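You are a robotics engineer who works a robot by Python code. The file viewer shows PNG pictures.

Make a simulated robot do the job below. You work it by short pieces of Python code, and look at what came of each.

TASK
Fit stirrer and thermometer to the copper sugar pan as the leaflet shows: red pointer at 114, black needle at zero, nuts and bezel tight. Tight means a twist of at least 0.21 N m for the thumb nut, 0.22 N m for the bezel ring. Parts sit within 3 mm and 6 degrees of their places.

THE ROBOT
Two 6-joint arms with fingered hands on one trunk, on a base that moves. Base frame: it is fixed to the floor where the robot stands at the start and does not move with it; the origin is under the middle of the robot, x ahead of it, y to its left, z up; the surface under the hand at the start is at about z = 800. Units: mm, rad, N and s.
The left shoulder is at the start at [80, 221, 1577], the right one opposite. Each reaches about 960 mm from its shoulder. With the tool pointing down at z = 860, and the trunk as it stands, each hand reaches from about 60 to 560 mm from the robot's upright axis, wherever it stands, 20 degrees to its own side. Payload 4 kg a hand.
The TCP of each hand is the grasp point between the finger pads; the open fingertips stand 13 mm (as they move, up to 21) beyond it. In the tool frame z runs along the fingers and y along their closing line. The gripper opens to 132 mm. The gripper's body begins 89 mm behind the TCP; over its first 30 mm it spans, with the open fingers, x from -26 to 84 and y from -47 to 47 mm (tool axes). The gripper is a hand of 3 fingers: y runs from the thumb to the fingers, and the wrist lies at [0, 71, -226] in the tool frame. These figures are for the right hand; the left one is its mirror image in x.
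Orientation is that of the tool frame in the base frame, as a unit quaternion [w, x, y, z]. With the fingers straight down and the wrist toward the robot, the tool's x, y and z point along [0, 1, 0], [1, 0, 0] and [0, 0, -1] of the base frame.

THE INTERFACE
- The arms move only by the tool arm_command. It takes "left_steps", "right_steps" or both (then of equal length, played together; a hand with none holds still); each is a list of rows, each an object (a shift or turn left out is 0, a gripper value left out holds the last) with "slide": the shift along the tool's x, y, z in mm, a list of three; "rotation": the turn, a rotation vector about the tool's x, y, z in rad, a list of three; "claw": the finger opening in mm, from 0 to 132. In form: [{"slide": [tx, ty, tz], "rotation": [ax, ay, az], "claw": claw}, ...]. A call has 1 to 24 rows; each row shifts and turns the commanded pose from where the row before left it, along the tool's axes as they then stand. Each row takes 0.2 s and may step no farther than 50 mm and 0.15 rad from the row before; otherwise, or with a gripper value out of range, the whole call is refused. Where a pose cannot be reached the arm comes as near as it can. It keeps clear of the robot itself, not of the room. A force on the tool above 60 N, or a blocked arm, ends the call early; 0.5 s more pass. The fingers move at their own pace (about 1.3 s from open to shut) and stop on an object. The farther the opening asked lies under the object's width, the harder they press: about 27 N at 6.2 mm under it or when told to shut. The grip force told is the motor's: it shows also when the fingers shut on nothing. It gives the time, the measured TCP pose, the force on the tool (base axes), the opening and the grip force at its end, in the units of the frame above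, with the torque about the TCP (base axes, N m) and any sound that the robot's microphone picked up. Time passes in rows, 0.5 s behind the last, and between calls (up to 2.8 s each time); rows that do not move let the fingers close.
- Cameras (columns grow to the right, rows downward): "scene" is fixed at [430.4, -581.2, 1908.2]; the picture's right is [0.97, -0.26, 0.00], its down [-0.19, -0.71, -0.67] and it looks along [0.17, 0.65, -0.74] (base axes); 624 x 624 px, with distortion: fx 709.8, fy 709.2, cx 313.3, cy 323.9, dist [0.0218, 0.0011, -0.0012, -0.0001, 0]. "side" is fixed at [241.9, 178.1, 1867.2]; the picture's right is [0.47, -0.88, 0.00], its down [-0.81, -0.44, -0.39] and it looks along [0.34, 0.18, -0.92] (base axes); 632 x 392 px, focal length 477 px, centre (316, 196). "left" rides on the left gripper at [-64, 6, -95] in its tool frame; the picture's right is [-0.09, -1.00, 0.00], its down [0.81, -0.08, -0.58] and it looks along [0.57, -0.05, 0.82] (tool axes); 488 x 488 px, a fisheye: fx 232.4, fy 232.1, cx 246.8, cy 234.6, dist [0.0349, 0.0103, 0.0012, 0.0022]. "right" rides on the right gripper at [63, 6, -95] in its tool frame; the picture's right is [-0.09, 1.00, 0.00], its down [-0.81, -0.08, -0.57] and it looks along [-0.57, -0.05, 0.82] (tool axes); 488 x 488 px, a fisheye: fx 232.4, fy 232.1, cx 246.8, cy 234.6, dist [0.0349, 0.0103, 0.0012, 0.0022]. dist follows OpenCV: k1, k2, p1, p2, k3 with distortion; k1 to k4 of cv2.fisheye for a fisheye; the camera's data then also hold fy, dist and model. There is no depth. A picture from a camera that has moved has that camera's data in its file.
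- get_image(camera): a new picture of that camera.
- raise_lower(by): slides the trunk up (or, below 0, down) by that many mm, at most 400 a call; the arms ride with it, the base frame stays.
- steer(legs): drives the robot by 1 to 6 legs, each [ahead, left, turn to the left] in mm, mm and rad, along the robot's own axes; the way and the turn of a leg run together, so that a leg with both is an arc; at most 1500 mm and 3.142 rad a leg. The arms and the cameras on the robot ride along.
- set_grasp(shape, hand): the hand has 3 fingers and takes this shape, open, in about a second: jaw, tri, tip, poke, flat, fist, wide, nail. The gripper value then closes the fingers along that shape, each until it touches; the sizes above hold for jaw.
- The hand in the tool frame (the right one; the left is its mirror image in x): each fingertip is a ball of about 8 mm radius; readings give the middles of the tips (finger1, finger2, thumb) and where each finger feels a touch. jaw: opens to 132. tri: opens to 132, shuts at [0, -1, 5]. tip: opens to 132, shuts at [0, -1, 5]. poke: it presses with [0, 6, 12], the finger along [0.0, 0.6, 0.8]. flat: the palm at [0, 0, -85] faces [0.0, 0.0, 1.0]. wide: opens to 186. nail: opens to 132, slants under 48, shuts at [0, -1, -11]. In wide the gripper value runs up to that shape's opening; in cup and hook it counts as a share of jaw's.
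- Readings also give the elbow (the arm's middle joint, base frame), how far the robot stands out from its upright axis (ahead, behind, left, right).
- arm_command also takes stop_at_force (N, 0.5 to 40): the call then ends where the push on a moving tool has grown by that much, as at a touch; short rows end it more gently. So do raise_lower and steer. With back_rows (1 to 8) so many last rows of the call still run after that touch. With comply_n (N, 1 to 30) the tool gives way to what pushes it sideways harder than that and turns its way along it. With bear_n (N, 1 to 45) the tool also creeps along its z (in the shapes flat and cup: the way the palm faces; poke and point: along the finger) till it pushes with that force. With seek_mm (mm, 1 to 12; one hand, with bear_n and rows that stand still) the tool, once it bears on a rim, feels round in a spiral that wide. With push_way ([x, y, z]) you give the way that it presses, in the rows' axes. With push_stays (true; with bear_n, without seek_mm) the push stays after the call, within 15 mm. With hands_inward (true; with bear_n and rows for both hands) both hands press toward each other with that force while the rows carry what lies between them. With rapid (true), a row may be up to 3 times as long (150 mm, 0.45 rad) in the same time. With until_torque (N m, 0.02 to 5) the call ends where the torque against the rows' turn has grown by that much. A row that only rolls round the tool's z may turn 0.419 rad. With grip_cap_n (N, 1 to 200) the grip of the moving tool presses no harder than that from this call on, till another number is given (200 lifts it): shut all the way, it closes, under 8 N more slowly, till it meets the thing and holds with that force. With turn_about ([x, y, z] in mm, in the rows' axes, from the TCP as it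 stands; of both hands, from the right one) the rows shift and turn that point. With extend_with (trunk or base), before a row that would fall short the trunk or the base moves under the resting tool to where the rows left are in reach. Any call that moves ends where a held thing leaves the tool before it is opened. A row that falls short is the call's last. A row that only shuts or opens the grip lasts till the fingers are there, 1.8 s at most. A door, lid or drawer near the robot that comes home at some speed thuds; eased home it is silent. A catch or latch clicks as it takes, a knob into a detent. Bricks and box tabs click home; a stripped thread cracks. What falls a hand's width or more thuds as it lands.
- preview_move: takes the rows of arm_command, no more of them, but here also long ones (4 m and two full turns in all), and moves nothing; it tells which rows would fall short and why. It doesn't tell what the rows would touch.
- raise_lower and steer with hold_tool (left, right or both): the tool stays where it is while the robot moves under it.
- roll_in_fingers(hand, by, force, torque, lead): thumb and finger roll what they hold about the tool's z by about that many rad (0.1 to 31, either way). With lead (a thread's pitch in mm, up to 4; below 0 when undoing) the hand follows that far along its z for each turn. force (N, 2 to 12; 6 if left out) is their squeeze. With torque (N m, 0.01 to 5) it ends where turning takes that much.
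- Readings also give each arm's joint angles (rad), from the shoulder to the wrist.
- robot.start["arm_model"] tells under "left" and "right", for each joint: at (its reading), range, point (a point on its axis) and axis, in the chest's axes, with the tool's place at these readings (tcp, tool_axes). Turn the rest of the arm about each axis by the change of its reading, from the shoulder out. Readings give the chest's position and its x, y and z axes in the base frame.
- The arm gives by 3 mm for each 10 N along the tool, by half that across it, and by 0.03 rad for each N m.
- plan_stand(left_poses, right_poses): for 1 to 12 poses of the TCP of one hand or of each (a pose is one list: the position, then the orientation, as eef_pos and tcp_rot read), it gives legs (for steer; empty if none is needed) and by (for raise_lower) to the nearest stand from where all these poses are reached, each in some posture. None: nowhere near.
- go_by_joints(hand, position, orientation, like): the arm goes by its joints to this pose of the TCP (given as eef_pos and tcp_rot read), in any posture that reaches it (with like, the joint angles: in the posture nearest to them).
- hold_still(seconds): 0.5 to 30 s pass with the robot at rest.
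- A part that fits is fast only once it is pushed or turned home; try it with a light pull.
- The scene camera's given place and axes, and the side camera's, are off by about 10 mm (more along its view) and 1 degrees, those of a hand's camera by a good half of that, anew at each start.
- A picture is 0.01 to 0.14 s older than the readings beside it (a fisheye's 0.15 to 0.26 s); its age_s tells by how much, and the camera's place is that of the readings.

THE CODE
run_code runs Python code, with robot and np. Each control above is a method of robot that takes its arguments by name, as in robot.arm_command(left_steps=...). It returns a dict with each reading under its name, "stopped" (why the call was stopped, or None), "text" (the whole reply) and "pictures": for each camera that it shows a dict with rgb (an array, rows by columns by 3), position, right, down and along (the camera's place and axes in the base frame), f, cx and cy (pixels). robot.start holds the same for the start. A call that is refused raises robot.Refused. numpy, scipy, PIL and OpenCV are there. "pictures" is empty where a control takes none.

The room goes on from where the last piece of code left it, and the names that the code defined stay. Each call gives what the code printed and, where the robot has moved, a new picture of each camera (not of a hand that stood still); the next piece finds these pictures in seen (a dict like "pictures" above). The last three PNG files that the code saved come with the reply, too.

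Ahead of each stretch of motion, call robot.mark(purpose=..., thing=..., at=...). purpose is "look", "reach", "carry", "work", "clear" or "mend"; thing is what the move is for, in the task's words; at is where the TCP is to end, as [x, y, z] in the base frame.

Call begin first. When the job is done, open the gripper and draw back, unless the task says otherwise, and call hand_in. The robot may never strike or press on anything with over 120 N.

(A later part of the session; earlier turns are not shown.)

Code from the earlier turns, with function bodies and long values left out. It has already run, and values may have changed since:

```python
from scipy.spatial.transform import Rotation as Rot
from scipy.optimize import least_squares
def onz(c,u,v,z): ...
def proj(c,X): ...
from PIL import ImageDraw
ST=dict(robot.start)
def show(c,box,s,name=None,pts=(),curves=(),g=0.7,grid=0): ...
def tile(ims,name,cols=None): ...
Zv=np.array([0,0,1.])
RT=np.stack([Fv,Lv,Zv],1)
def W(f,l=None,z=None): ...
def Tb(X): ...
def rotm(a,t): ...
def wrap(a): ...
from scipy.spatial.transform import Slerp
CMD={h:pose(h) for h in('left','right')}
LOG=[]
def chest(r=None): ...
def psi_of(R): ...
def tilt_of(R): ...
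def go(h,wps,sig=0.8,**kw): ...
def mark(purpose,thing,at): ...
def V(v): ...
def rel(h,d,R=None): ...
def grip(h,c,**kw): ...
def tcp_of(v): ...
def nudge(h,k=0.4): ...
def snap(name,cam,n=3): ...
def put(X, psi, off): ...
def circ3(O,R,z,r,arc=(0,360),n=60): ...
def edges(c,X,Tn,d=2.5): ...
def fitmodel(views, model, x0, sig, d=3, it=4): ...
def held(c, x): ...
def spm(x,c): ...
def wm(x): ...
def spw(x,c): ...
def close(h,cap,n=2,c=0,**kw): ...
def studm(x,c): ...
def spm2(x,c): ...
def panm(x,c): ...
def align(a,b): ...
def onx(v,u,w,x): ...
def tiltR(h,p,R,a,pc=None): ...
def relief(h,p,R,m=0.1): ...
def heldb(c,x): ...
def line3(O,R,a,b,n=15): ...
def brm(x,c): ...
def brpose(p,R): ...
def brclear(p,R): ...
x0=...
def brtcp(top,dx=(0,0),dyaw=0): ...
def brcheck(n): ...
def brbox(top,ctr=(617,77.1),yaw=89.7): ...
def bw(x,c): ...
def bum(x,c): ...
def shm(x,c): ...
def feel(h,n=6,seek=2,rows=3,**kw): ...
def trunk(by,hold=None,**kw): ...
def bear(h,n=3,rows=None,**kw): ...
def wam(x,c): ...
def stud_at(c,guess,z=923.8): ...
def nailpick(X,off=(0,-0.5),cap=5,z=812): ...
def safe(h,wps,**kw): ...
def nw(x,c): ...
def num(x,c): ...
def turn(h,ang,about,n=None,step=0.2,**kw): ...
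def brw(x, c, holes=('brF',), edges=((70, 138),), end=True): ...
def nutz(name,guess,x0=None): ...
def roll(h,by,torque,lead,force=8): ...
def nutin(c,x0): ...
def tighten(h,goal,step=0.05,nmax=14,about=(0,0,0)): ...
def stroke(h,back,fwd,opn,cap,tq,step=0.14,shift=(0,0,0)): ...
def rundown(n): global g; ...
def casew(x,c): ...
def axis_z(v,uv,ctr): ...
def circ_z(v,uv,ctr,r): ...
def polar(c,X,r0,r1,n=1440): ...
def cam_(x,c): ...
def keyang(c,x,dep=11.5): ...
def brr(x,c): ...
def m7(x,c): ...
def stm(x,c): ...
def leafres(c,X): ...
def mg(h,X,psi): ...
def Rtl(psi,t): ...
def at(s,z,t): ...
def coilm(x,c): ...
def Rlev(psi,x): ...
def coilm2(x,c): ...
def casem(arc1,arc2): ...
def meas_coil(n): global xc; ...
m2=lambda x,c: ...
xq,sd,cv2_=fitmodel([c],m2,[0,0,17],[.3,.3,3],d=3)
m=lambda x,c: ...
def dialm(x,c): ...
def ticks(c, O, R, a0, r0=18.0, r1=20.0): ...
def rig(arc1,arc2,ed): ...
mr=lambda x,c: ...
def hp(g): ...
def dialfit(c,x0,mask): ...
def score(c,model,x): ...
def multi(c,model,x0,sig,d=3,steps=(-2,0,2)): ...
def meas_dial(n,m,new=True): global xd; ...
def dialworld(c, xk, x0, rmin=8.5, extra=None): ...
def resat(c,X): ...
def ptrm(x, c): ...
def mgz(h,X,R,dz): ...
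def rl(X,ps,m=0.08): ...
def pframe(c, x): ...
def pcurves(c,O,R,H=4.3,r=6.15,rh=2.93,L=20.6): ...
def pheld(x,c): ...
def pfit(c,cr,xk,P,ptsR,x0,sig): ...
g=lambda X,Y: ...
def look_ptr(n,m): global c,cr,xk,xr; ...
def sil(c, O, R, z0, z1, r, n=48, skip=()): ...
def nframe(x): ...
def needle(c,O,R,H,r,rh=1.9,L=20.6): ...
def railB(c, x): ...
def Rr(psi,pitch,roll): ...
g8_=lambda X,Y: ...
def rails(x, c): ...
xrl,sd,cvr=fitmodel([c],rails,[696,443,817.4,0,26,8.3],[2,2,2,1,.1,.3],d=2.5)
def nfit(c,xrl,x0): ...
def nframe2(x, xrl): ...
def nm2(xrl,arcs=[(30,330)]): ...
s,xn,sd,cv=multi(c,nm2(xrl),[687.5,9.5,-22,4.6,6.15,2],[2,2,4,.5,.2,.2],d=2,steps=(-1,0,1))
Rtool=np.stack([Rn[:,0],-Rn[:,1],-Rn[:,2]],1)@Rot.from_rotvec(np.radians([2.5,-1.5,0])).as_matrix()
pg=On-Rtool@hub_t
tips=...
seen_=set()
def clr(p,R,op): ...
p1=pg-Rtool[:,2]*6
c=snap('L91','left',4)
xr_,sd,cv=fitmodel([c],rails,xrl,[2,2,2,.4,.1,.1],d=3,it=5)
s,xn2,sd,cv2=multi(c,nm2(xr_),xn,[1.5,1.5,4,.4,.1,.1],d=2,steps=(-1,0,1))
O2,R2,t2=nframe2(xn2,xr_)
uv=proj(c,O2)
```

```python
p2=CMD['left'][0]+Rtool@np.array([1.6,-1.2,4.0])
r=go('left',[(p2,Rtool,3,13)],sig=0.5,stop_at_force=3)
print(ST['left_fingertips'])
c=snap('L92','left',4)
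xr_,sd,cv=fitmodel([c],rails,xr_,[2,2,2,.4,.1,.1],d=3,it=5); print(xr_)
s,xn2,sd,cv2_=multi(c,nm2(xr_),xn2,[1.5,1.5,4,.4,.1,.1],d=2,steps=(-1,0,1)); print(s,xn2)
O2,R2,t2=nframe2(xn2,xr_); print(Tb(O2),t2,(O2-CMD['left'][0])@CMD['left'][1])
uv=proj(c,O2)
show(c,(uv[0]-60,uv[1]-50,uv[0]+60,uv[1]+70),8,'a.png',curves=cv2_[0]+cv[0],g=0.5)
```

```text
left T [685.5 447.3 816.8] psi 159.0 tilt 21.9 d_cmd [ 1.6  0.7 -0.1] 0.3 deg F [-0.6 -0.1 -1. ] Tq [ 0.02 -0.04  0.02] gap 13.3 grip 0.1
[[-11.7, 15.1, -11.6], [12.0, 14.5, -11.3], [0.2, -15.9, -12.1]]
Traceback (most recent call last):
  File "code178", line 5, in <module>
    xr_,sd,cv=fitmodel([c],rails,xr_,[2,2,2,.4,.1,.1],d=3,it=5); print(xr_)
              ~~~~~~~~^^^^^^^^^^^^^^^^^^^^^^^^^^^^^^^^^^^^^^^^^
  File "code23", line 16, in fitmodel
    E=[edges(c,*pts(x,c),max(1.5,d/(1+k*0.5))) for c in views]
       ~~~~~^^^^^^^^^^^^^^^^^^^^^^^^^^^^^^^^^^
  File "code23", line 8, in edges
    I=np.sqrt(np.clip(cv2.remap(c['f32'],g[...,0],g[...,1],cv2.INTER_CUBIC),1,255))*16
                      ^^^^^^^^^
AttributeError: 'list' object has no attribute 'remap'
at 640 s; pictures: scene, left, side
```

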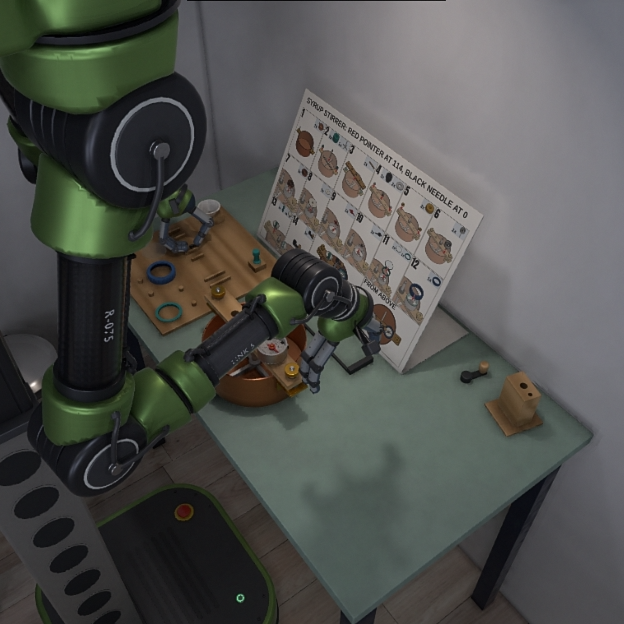

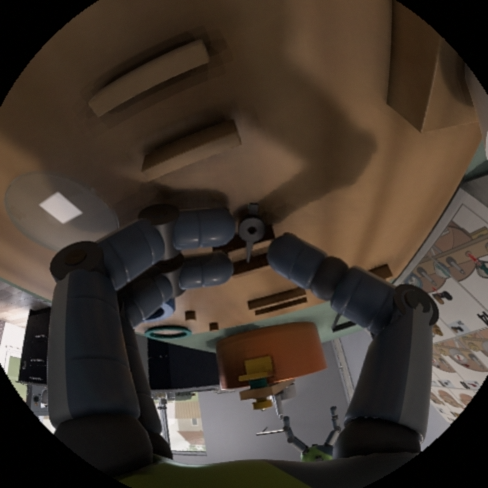

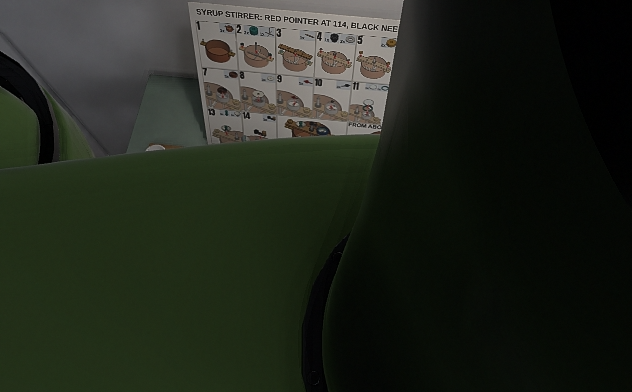

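```python
import cv2
xr_,sd,cv=fitmodel([c],rails,xr_,[2,2,2,.4,.1,.1],d=3,it=5); print(xr_)
s,xn2,sd,cvn=multi(c,nm2(xr_),xn2,[1.5,1.5,4,.4,.1,.1],d=2,steps=(-1,0,1)); print(s,xn2)
O2,R2,t2=nframe2(xn2,xr_); print(Tb(O2),t2,(O2-CMD['left'][0])@CMD['left'][1])
uv=proj(c,O2)
show(c,(uv[0]-60,uv[1]-50,uv[0]+60,uv[1]+70),8,'a.png',curves=cvn[0]+cv[0],g=0.5)
```

```text
[695.07 440.62 818.46   1.63  26.18   7.99]
0.5081812942732687 [686.72  11.04 -23.25   4.59   6.36   1.69]
[686.44 450.63 814.35] 21.84579976942551 [-5.36 -0.46  1.01]
at 640 s; pictures: a.png
```

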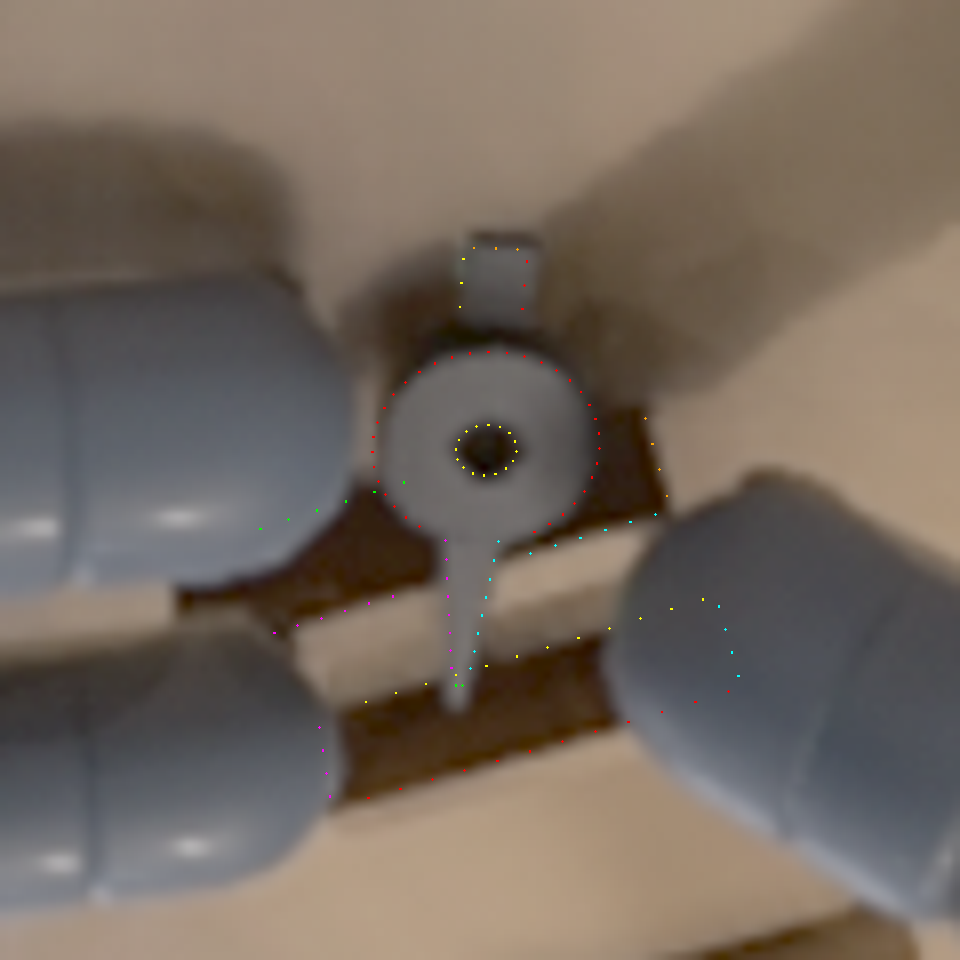

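```python
ims=[]
for n in ['L80','L81','L82','L83','L84','L85','L86','L92']:
    cc=V(n); im=show(cc,(205,185,305,285),4.8,g=0.5); ImageDraw.Draw(im).text((5,5),n+' '+str(Tb(cc['tool'][0]).round(0))+' %.0f %.0f'%(psi_of(cc['tool'][1]),tilt_of(cc['tool'][1])),fill='yellow'); ims.append(im)
tile(ims,'a.png',4)
```

```text
at 640 s; pictures: a.png
```

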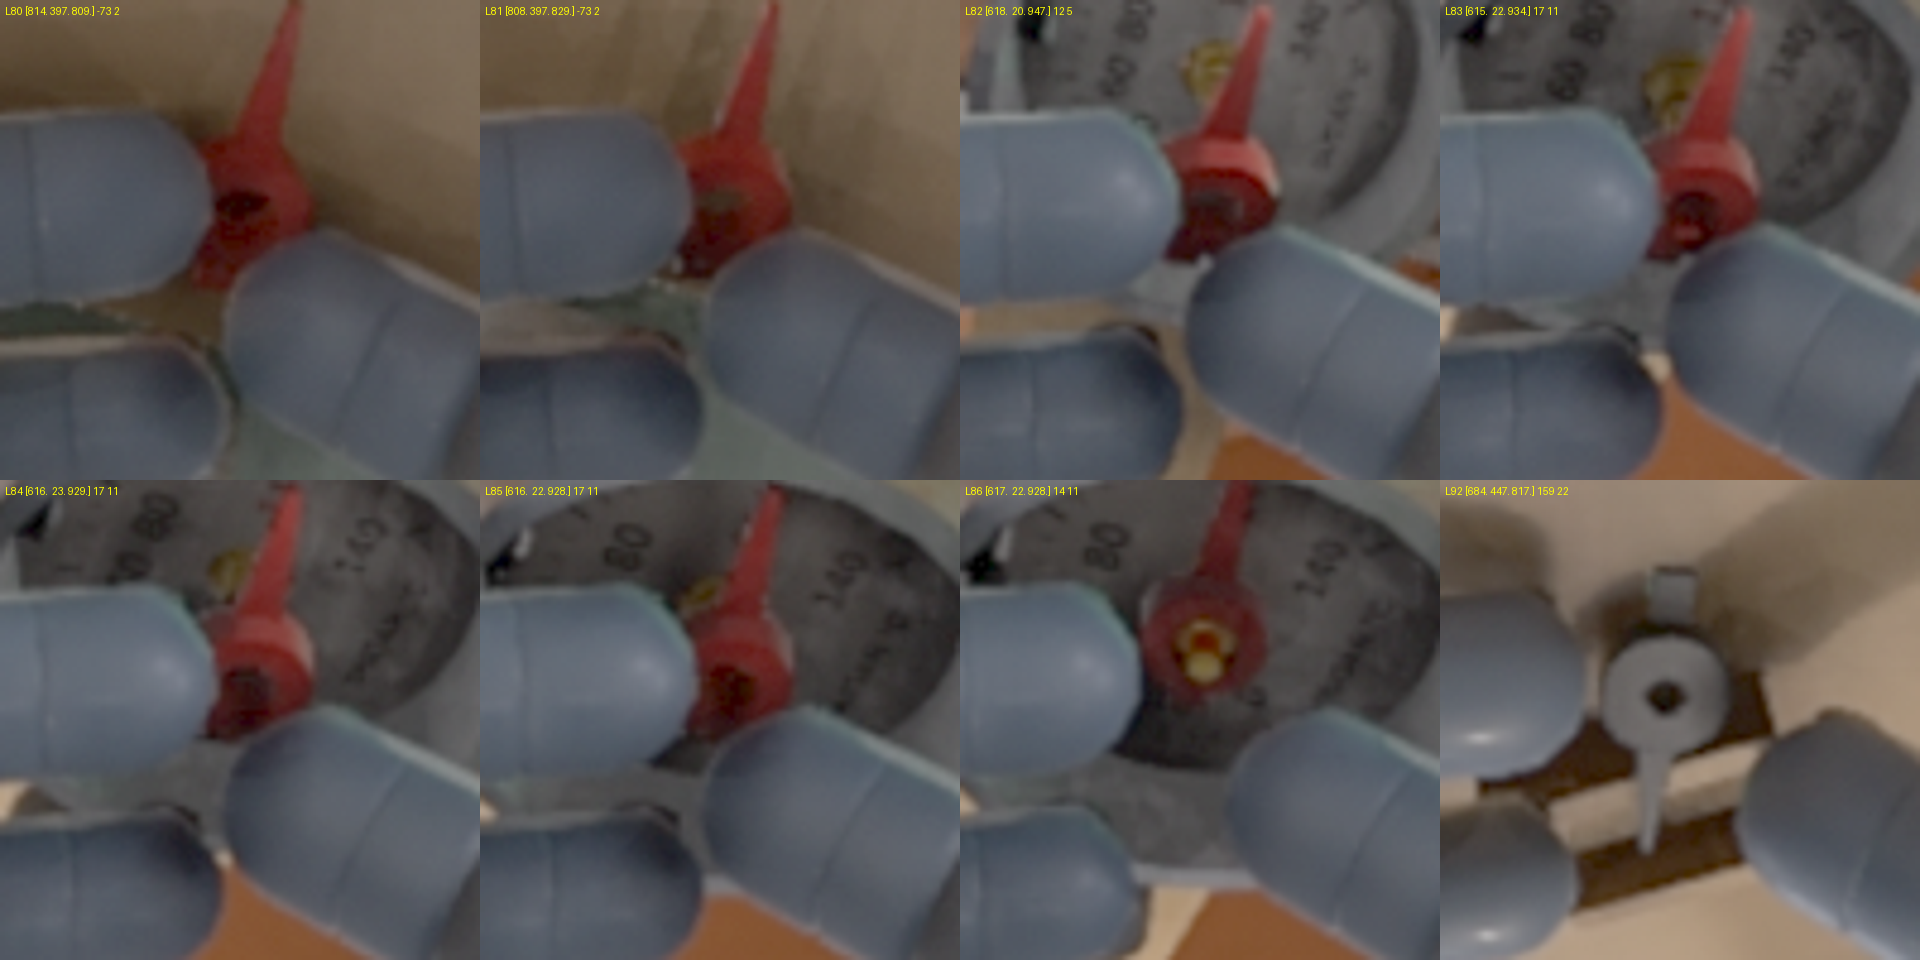

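```python
p3=CMD['left'][0]+Rtool@np.array([0.7,0.4,0.9])
r=go('left',[(p3,Rtool,3,13)],sig=0.3,stop_at_force=3)
r=close('left',4,n=2)
c=snap('L93','left',4)
show(c,(195,175,315,295),8,'a.png',g=0.5)
```

```text
left T [685.7 447.5 815.7] psi 159.0 tilt 21.9 d_cmd [ 2.4  1.8 -0.5] 0.3 deg F [0.1 0.6 1.3] Tq [-0.02 -0.   -0.01] gap 13.3 grip 0.1
left T [685.8 447.3 815.6] psi 159.1 tilt 21.9 d_cmd [ 2.5  1.5 -0.6] 0.3 deg F [1.3 0.6 1.2] Tq [-0.02 -0.03  0.02] gap 0.0 grip 3.5
[[-11.9, 7.5, -11.6], [12.5, 7.1, -11.5], [-0.2, -8.6, -13.4]] [[-8.9, 1.1, -7.0], [12.1, 0.5, -4.6], [-5.3, -6.3, -2.5]]
at 642 s; pictures: scene, left, side, a.png
```

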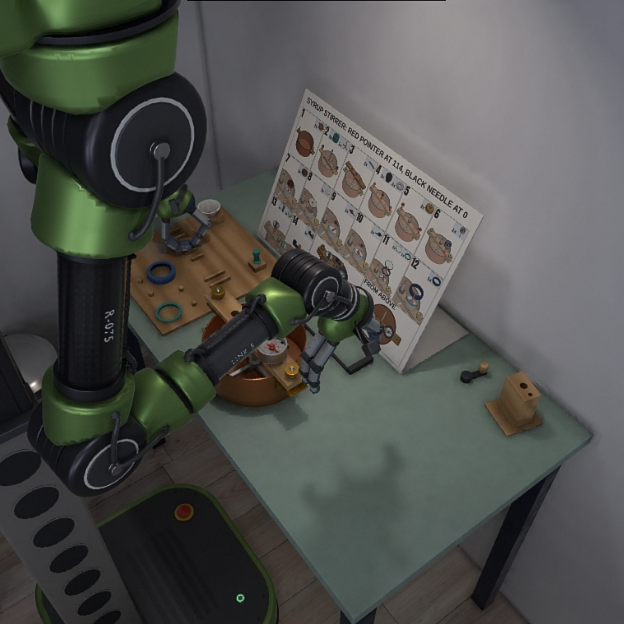

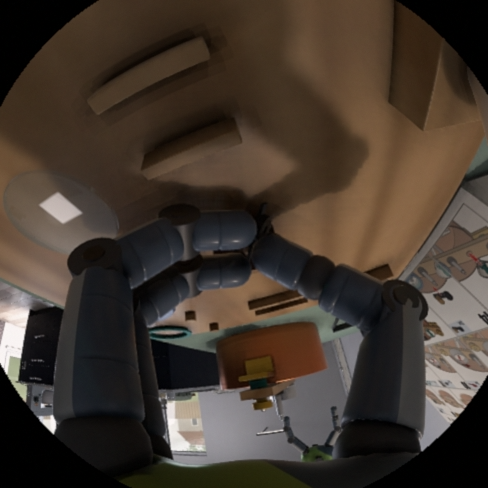

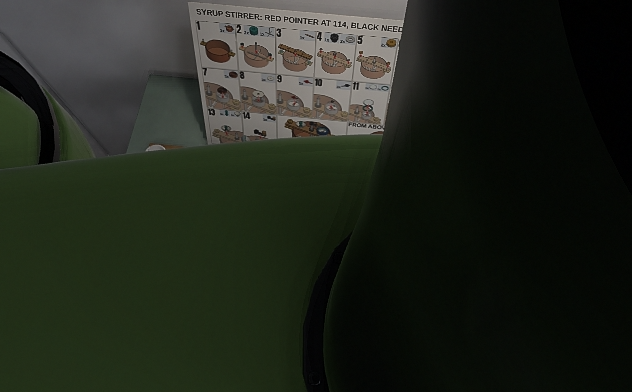

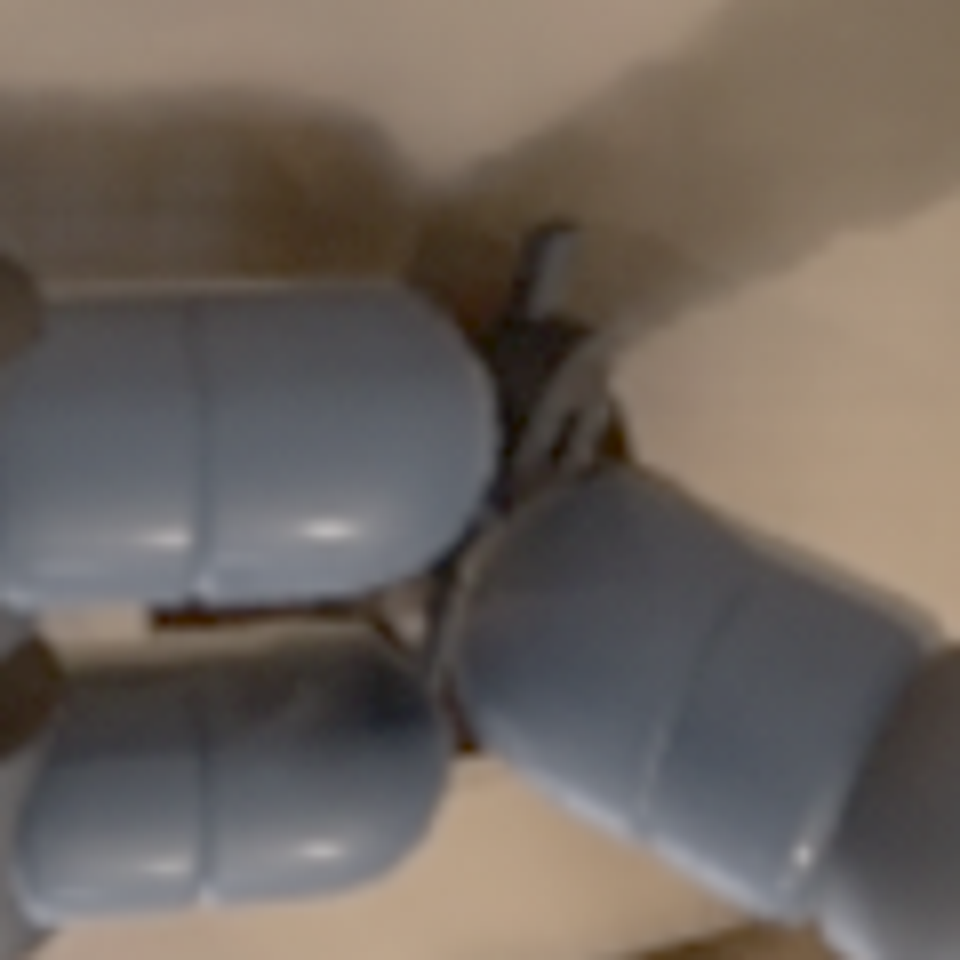

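```python
c=snap('L93','left',8)
show(c,(235,195,285,275),14,'a.png',g=0.35,grid=5)
for l in LOG[-60:]:
    if 'left_touch' in l: print(l['time'] if 'time' in l else '',Tb(np.array(l['left_eef_pos'])).round(1),l['left_finger_gap'],l['left_grip_force'],l['left_fingertips'],l['left_touch'])
```

```text
[633.4 293.2 825.5] 30.3 4.0 [[-12.2, 21.8, 5.5], [11.4, 21.3, 5.0], [-0.4, -24.2, 4.4]] [[-8.2, 17.1, 8.1], [9.1, 18.4, 8.0], [-0.1, -17.9, 8.7]]
 [634.3 295.7 830.1] 44.2 0.0 [[-11.3, 29.6, -10.5], [11.7, 30.0, -10.1], [-0.7, -30.9, -12.2]] [None, [12.1, 72.1, -46.5], None]
 [632.1 297.7 810.9] 30.6 4.8 [[-12.5, 22.5, -10.9], [11.9, 22.5, -11.2], [-0.5, -22.9, -13.3]] [[-6.6, 18.4, -4.4], [7.9, 18.0, -5.7], [-0.7, -19.0, -6.9]]
 [637.8 276.4 805.9] 32.1 6.7 [[-12.1, 23.9, -11.2], [12.4, 23.9, -11.1], [-0.4, -23.8, -13.4]] [[-7.5, 17.9, -9.9], [9.2, 19.3, -9.8], [0.0, -17.4, -11.3]]
 [646.8 279.  850.1] 31.1 6.9 [[-11.9, 23.4, -11.2], [12.4, 23.9, -11.1], [0.1, -22.9, -13.5]] [[-6.9, 19.0, -2.9], [7.4, 19.2, -2.5], [0.4, -16.5, -10.9]]
 [620.3  15.1 953.3] 30.1 6.8 [[-11.9, 23.4, -11.2], [12.2, 22.5, -11.0], [-0.2, -23.9, -11.6]] [[-7.8, 17.7, -4.0], [6.7, 18.7, -4.1], [0.2, -18.2, -9.8]]
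 [616.   17.8 937.8] 30.1 7.3 [[-11.9, 23.4, -11.2], [12.2, 22.5, -11.0], [-0.2, -23.9, -11.6]] [[-7.0, 17.9, -4.1], [7.1, 19.8, -4.7], [-0.3, -17.9, -10.0]]
 [617.9  17.5 935.4] 30.6 6.6 [[-11.9, 23.4, -11.2], [12.2, 22.5, -11.0], [-0.2, -23.9, -11.6]] [[-7.5, 17.4, -4.7], [7.3, 19.1, -4.1], [0.0, -18.2, -10.0]]
 [617.4  16.6 936.3] 35.9 0.1 [[-12.1, 25.4, -11.1], [12.0, 26.5, -11.8], [0.0, -25.9, -11.9]] [None, None, [0.6, -27.0, -3.6]]
 [726.5 379.7 808.2] 34.3 5.1 [[-12.3, 24.3, -10.7], [11.5, 26.3, -11.1], [0.1, -26.4, -11.2]] [[-7.0, 20.8, -3.4], [7.1, 20.6, -3.6], [1.9, -25.9, -1.3]]
 [726.2 380.  835.9] 33.8 5.1 [[-12.3, 24.3, -10.7], [11.5, 26.3, -11.1], [0.1, -26.4, -11.2]] [[-7.2, 21.0, -3.4], [7.2, 20.4, -3.0], [2.5, -25.4, -2.8]]
 [618.3  14.4 948.9] 33.8 5.0 [[-12.3, 24.3, -10.7], [11.5, 26.3, -11.1], [0.1, -26.4, -11.2]] [[-7.7, 21.5, -2.8], [6.8, 21.1, -2.6], [3.6, -24.9, -2.2]]
 [617.6  15.7 938.1] 33.8 5.2 [[-12.3, 24.3, -10.7], [12.3, 24.9, -11.0], [0.1, -26.4, -11.2]] [[-6.8, 20.8, -3.2], [6.8, 20.5, -2.9], [3.2, -24.4, -1.4]]
 [615.8  17.4 938.8] 34.2 3.3 [[-12.3, 24.3, -10.7], [11.9, 26.3, -10.6], [0.1, -26.4, -11.2]] [[-6.8, 21.1, -3.1], [7.8, 20.1, -3.2], [2.7, -24.9, -0.4]]
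 [618.4  16.5 936.1] 34.2 3.8 [[-12.3, 24.3, -10.7], [11.9, 26.3, -10.6], [0.1, -26.4, -11.2]] [[-7.3, 21.1, -3.1], [6.7, 20.4, -3.3], [2.7, -25.2, -0.1]]
 [618.7  17.7 935.1] 34.2 3.7 [[-12.3, 24.3, -10.7], [11.9, 26.3, -10.6], [0.1, -26.4, -11.2]] [[-7.3, 20.4, -3.4], [7.0, 20.9, -2.8], [3.0, -25.2, -1.5]]
 [814.3 400.3 809.4] 1.1 4.0 [[-11.4, 10.5, -10.1], [11.9, 6.1, -11.8], [0.3, -9.6, -12.3]] [[-8.8, 5.4, -4.6], None, [-5.2, -5.3, -3.0]]
 [807.5 399.4 827.4] 0.3 4.4 [[-11.4, 10.5, -10.1], [11.9, 6.1, -11.8], [0.3, -9.6, -12.3]] [[-9.6, 5.2, -4.4], None, [-4.8, -5.6, -2.4]]
 [806.4 399.7 856.9] 0.3 4.5 [[-11.4, 10.5, -10.1], [11.9, 6.1, -11.8], [0.3, -9.6, -12.3]] [[-9.0, 5.3, -3.2], None, [-5.0, -6.1, -1.0]]
 [618.1  20.9 949.6] 0.1 3.0 [[-11.8, 9.0, -10.5], [12.1, 5.9, -10.9], [0.3, -9.6, -12.3]] [[-9.8, 3.3, -4.0], None, [-4.3, -7.1, -1.5]]
 [615.6  21.3 936.1] 0.1 3.1 [[-11.8, 9.0, -10.5], [12.1, 5.9, -10.9], [0.3, -9.6, -12.3]] [[-9.7, 4.4, -4.7], None, [-5.3, -7.2, -2.0]]
 [617.6  22.4 931.5] 0.1 3.1 [[-12.6, 9.2, -10.5], [12.1, 5.9, -10.9], [0.3, -9.6, -12.3]] [[-9.3, 4.5, -4.3], None, [-4.7, -5.4, -2.3]]
 [616.3  21.9 927.6] 0.1 3.3 [[-12.6, 9.2, -10.5], [12.1, 5.9, -10.9], [0.3, -9.6, -12.3]] [[-10.2, 5.5, -4.2], None, [-4.8, -5.5, -2.0]]
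 [616.6  22.4 927.7] 0.1 3.2 [[-12.6, 9.2, -10.5], [12.1, 5.9, -10.9], [0.3, -9.6, -12.3]] [[-9.1, 4.4, -4.0], None, [-5.1, -6.1, -1.6]]
 [616.7  22.3 928. ] 7.0 0.1 [[-11.9, 13.3, -9.9], [12.6, 11.5, -10.1], [0.3, -13.0, -10.5]] [[-14.4, 23.1, -5.6], None, None]
 [685.7 447.5 815.7] 13.3 0.1 [[-11.7, 15.1, -11.6], [12.0, 14.5, -11.3], [0.2, -15.9, -12.1]] [None, [10.2, 15.3, -3.3], None]
 [685.8 447.3 815.6] 0.0 3.5 [[-11.9, 7.5, -11.6], [12.5, 7.1, -11.5], [-0.2, -8.6, -13.4]] [[-8.9, 1.1, -7.0], [12.1, 0.5, -4.6], [-5.3, -6.3, -2.5]]
at 642 s; pictures: a.png
```

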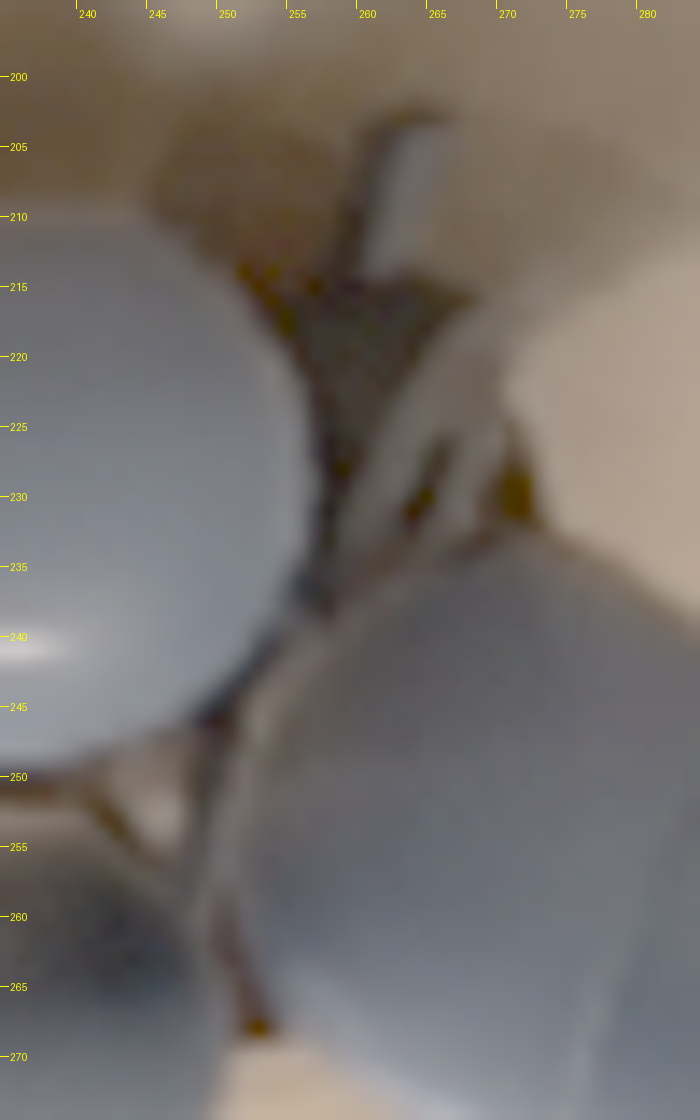

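```python
def nfr(c,x):
    p,R=c['tool']; return p+R@x[:3],R@rotm(Zv,np.radians(x[5]))@rotm(np.array([0,1.,0]),np.radians(x[4]))@rotm(np.array([1.,0,0]),np.radians(x[3]))
def ncv(c,O,R,H=4.6,r=6.2):
    return [proj(c,a) for a in [circ3(O,R,-H,r,n=48)[0],circ3(O,R,-H,1.9,n=18)[0],circ3(O,R,0,r,n=48)[0],line3(O,R,(6,1.9,-1),(21,.6,-1),12)[0],line3(O,R,(6,-1.9,-1),(21,-.6,-1),12)[0],np.r_[line3(O,R,(-6,1.8,-1.2),(-10.6,1.8,-1.2),5)[0],line3(O,R,(-6,-1.8,-1.2),(-10.6,-1.8,-1.2),5)[0]]]]
def f(x):
    O,R=nfr(c,x); pj=lambda v:proj(c,O+R@np.array(v,float)); r=[]
    top=proj(c,circ3(O,R,-4.6,6.2,n=720)[0]); bot=proj(c,circ3(O,R,0,6.2,n=720)[0])
    d=lambda cv,q:np.linalg.norm(cv-np.array(q),axis=1).min()
    for q in [(258.7,234),(260.5,227),(263.5,221),(268,216.5),(270.3,220),(269.5,228)]: r.append(d(top,q))
    r+=list(pj((0,0,-4.6))-(265.2,228.3))
    r+=list(pj((-10.6,0,-1.2))-(264.3,203.2))
    r+=list((pj((-10.6,1.8,-1.2))-(262.2,204))*0.7)
    r+=list((pj((-10.6,-1.8,-1.2))-(266.5,202.7))*0.7)
    r.append(d(proj(c,line3(O,R,(6,0,-.5),(21,0,-.5),200)[0]),(248.7,253)))
    r.append(d(bot,(257,215.5))*.5)
    return np.r_[np.array(r)/0.5,(x-x0)/sig]
x0=np.array([-6,-1,-2,-60,0,5.]); sig=np.array([2,2,2,30,15,15.])
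s=least_squares(f,x0,x_scale=sig); print(s.x,s.fun.round(1)); xq=s.x
O,R=nfr(c,xq); print(Tb(O),'up',Tb(-R[:,2]),'blade',Tb(R[:,0]))
show(c,(235,195,285,275),14,'a.png',g=0.35,curves=ncv(c,O,R))
```

```text
[ -7.3   -2.48  -1.88 -59.34  11.37   9.15] [ 0.3  0.6  0.5  1.   1.6  0.8 -0.8  0.2  0.1  0.5  0.7 -0.  -0.8  0.3  0.3  1.3 -0.7 -0.7  0.1  0.   0.8  0.3]
[688.3  451.88 816.1 ] up [ 0.75 -0.15  0.64] blade [-0.53 -0.71  0.46]
at 642 s; pictures: a.png
```

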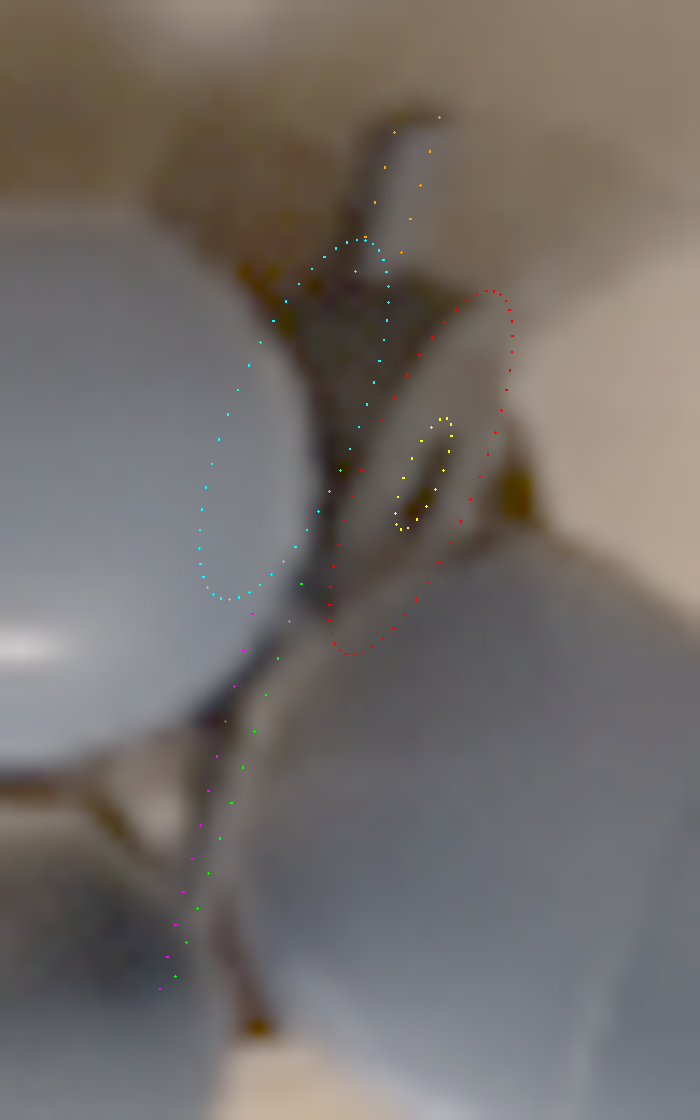

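```python
Rm=Rtl(155,10)
pm,_=put((722,464,816.0),Rm,xq[:3])
pc,Rc=chest(); print(Tb(pm),mg('left',Tb(pm),Rm))
cc=dict(tool=(pm,Rm)); O,R=nfr(cc,xq); print('up',Tb(-R[:,2]),'blade',Tb(R[:,0]),'lowest',circ3(O,R,0,6.2)[0][:,2].min(),'tail',Tb(O+R@[-10.8,-1.8,0.]))
clr(pm,Rm,0)
mark('mend','black needle',pm)
p0,R0=CMD['left']
Rmid=Slerp([0,1],Rot.from_matrix([R0,Rm]))(0.35).as_matrix()
r=go('left',[(p0+W(2,4,5),R0,5,0),(p0+W(22,11,5),Rmid,10,0),(pm+Zv*3,Rm,8,0),(pm,Rm,3,0)],sig=0.6)
print(ST['left_fingertips'],r.get('left_touch'))
c=snap('L94','left',4)
O,R=nfr(c,xq)
tile([show(c,(235,195,285,275),12,g=0.35,curves=ncv(c,O,R)),show(c,(160,140,340,320),5.3,g=0.5)],'a.png')
```

```text
[716.99 458.28 813.71] (np.float64(0.539205877339474), array([ 0.76,  0.1 ,  0.99,  1.02, -0.98,  1.4 ]))
up [ 0.68 -0.36  0.64] blade [-0.58 -0.8   0.17] lowest 811.2495605137963 tail [729.07 471.74 812.85]
nearF out [720.8 475.3 815.5]
nearF in [716.5 466.2 815.5]
farF in [710.5 453.6 816.1]
farF out [706.3 444.5 816.1]
th- [725.1 460.  814.8]
th+ [720.9 450.9 814.8]
nearB [713.2 473.3 823. ]
farB [703.  451.6 823.7]
thB [723.2 455.4 826. ]
left T [717.9 459.2 814.4] psi 155.0 tilt 9.8 d_cmd [0.9 0.9 0.7] 0.2 deg F [-1.3 -1.   4.3] Tq [ 0.01 -0.03  0.02] gap 0.2 grip 4.0
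[[-12.4, 5.3, -10.6], [11.8, 3.9, -11.7], [-1.1, -6.2, -13.3]] [None, [8.0, 7.8, -7.9], None]
at 644 s; pictures: scene, left, side, a.png
```

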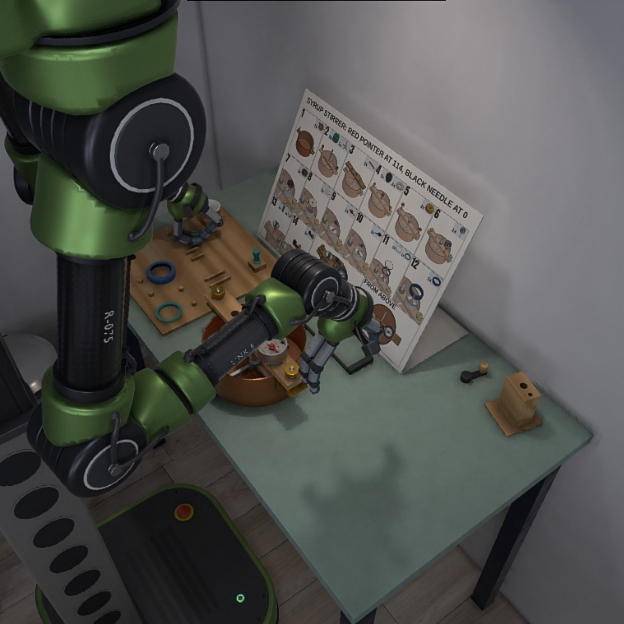

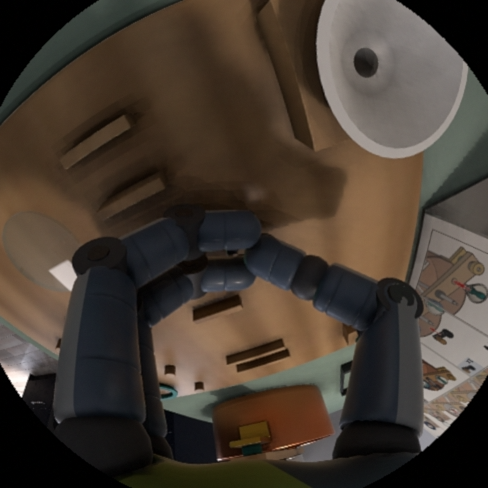

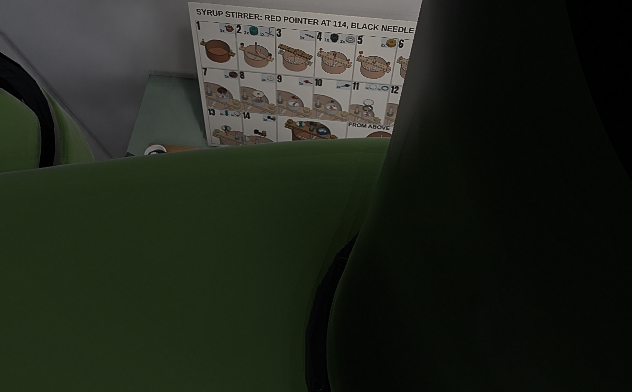

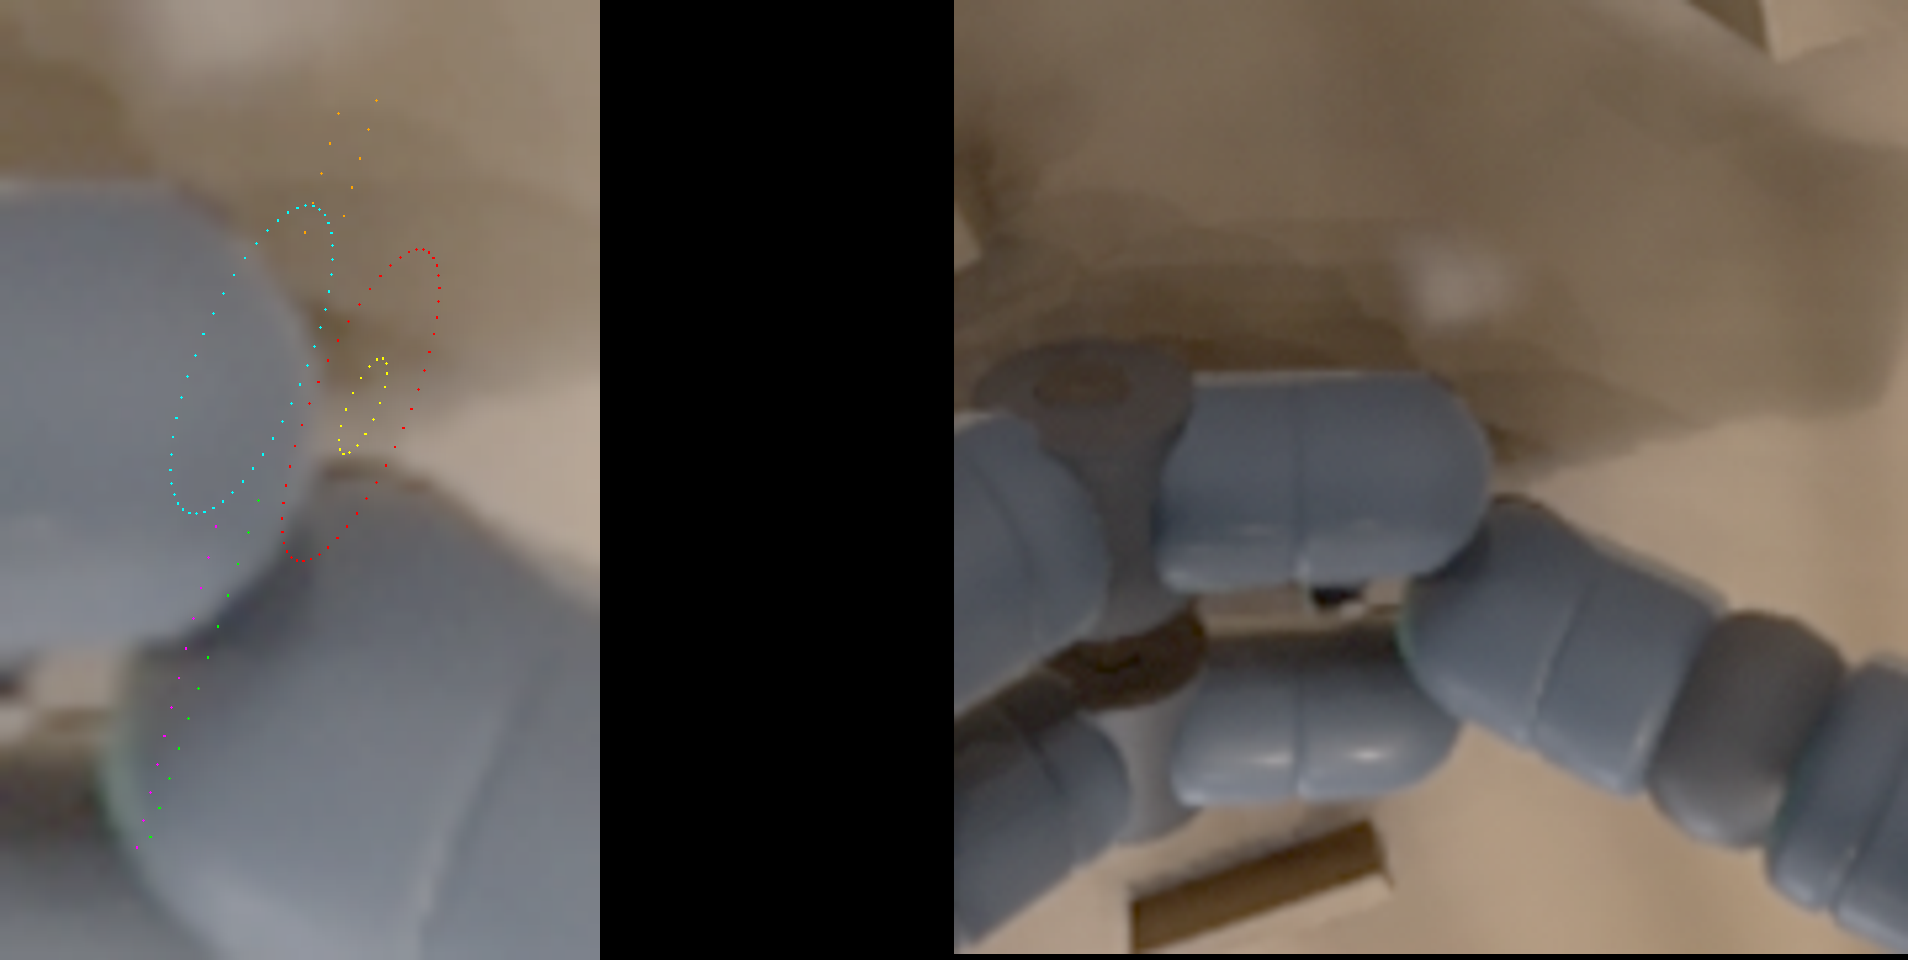

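```python
p0,R0=CMD['left']
Rv=Rr(155,1.5,0)
mark('mend','black needle',p0+W(-4,0,20))
r=go('left',[(p0+Zv*8,R0,5,0),(p0+W(-4,0,20),Rv,7,30)],sig=0.5)
print(ST['left_fingertips'],r.get('left_touch'))
c=snap('L95','left',4)
show(c,(160,140,340,320),5.3,'a.png',g=0.5)
```

```text
left T [714.3 458.4 833.4] psi 154.8 tilt 1.4 d_cmd [ 1.3  0.1 -0.3] 0.2 deg F [ 0.6 -0.3  1.1] Tq [0.02 0.01 0.01] gap 29.3 grip 0.0
[[-12.1, 22.7, -10.8], [12.2, 22.6, -11.3], [-0.4, -23.8, -11.9]] None
at 646 s; pictures: scene, left, side, a.png
```

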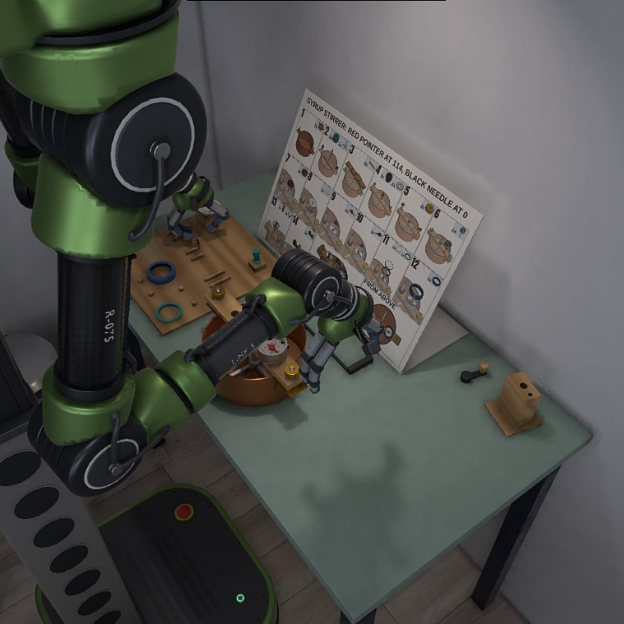

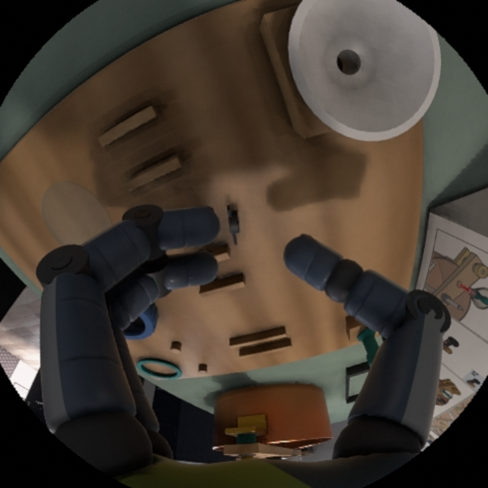

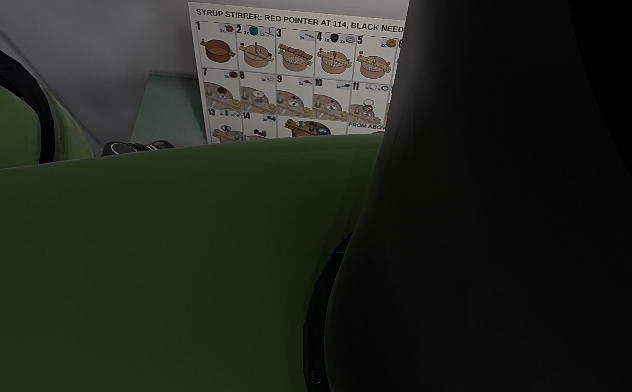

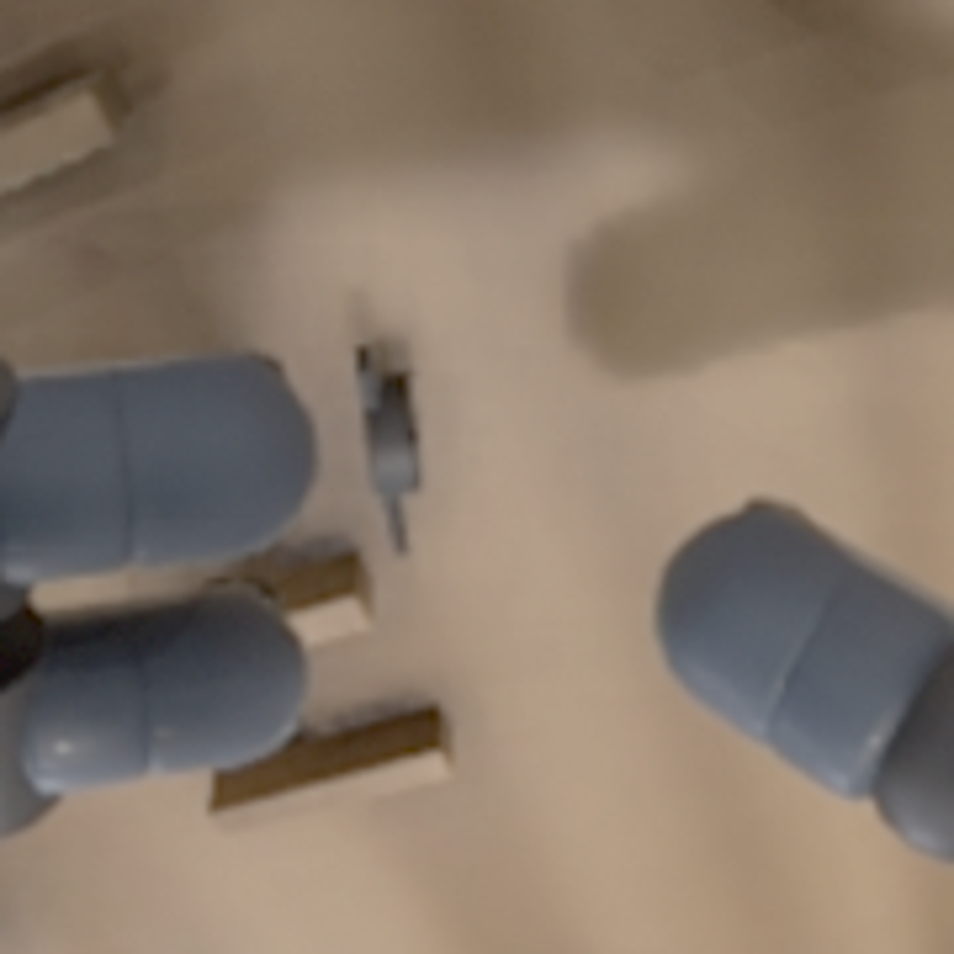

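```python
c=snap('L95','left',8)
def rails2(x,c):
    B=RT@rotm(Zv,np.radians(x[3])); O=W(x[:3]); s,h=x[4],x[5]; out=[]
    out+=[line3(O,B,(-9,0,0),(-1,0,0),6),line3(O,B,(-9,0,-h),(-1,0,-h),6),line3(O,B,(0,0,-1),(0,0,-h+1),4)]
    out+=[line3(O,B,(-18,-s,0),(-1,-s,0),12),line3(O,B,(-18,-s,-h),(-1,-s,-h),12),line3(O,B,(0,-s,-1),(0,-s,-h+1),4),line3(O,B,(-32,-s,-1),(-32,-s,-h+1),4)]
    return out
xr_,sd,cv=fitmodel([c],rails2,[695.6,442,817.5,.5,26.1,8],[2,2,1.5,.4,.1,.1],d=3,it=5); print(xr_,sd)
zt=xr_[2]-8
show(c,(205,190,265,300),9,'a.png',g=0.45,curves=cv[0],grid=5)
for uv,h in [((230,206),10),((236,243),0.6),((235,228),12.4)]: print(Tb(onz(c,uv,zt+h)))
```

```text
[694.09 442.33 819.68   0.41  26.15   7.98] [0.29 0.49 0.58 0.27 0.09 0.09]
Traceback (most recent call last):
  File "code186", line 10, in <module>
    for uv,h in [((230,206),10),((236,243),0.6),((235,228),12.4)]: print(Tb(onz(c,uv,zt+h)))
                                                                            ~~~^^^^^^^^^^^
TypeError: onz() missing 1 required positional argument: 'z'
at 646 s; pictures: a.png
```

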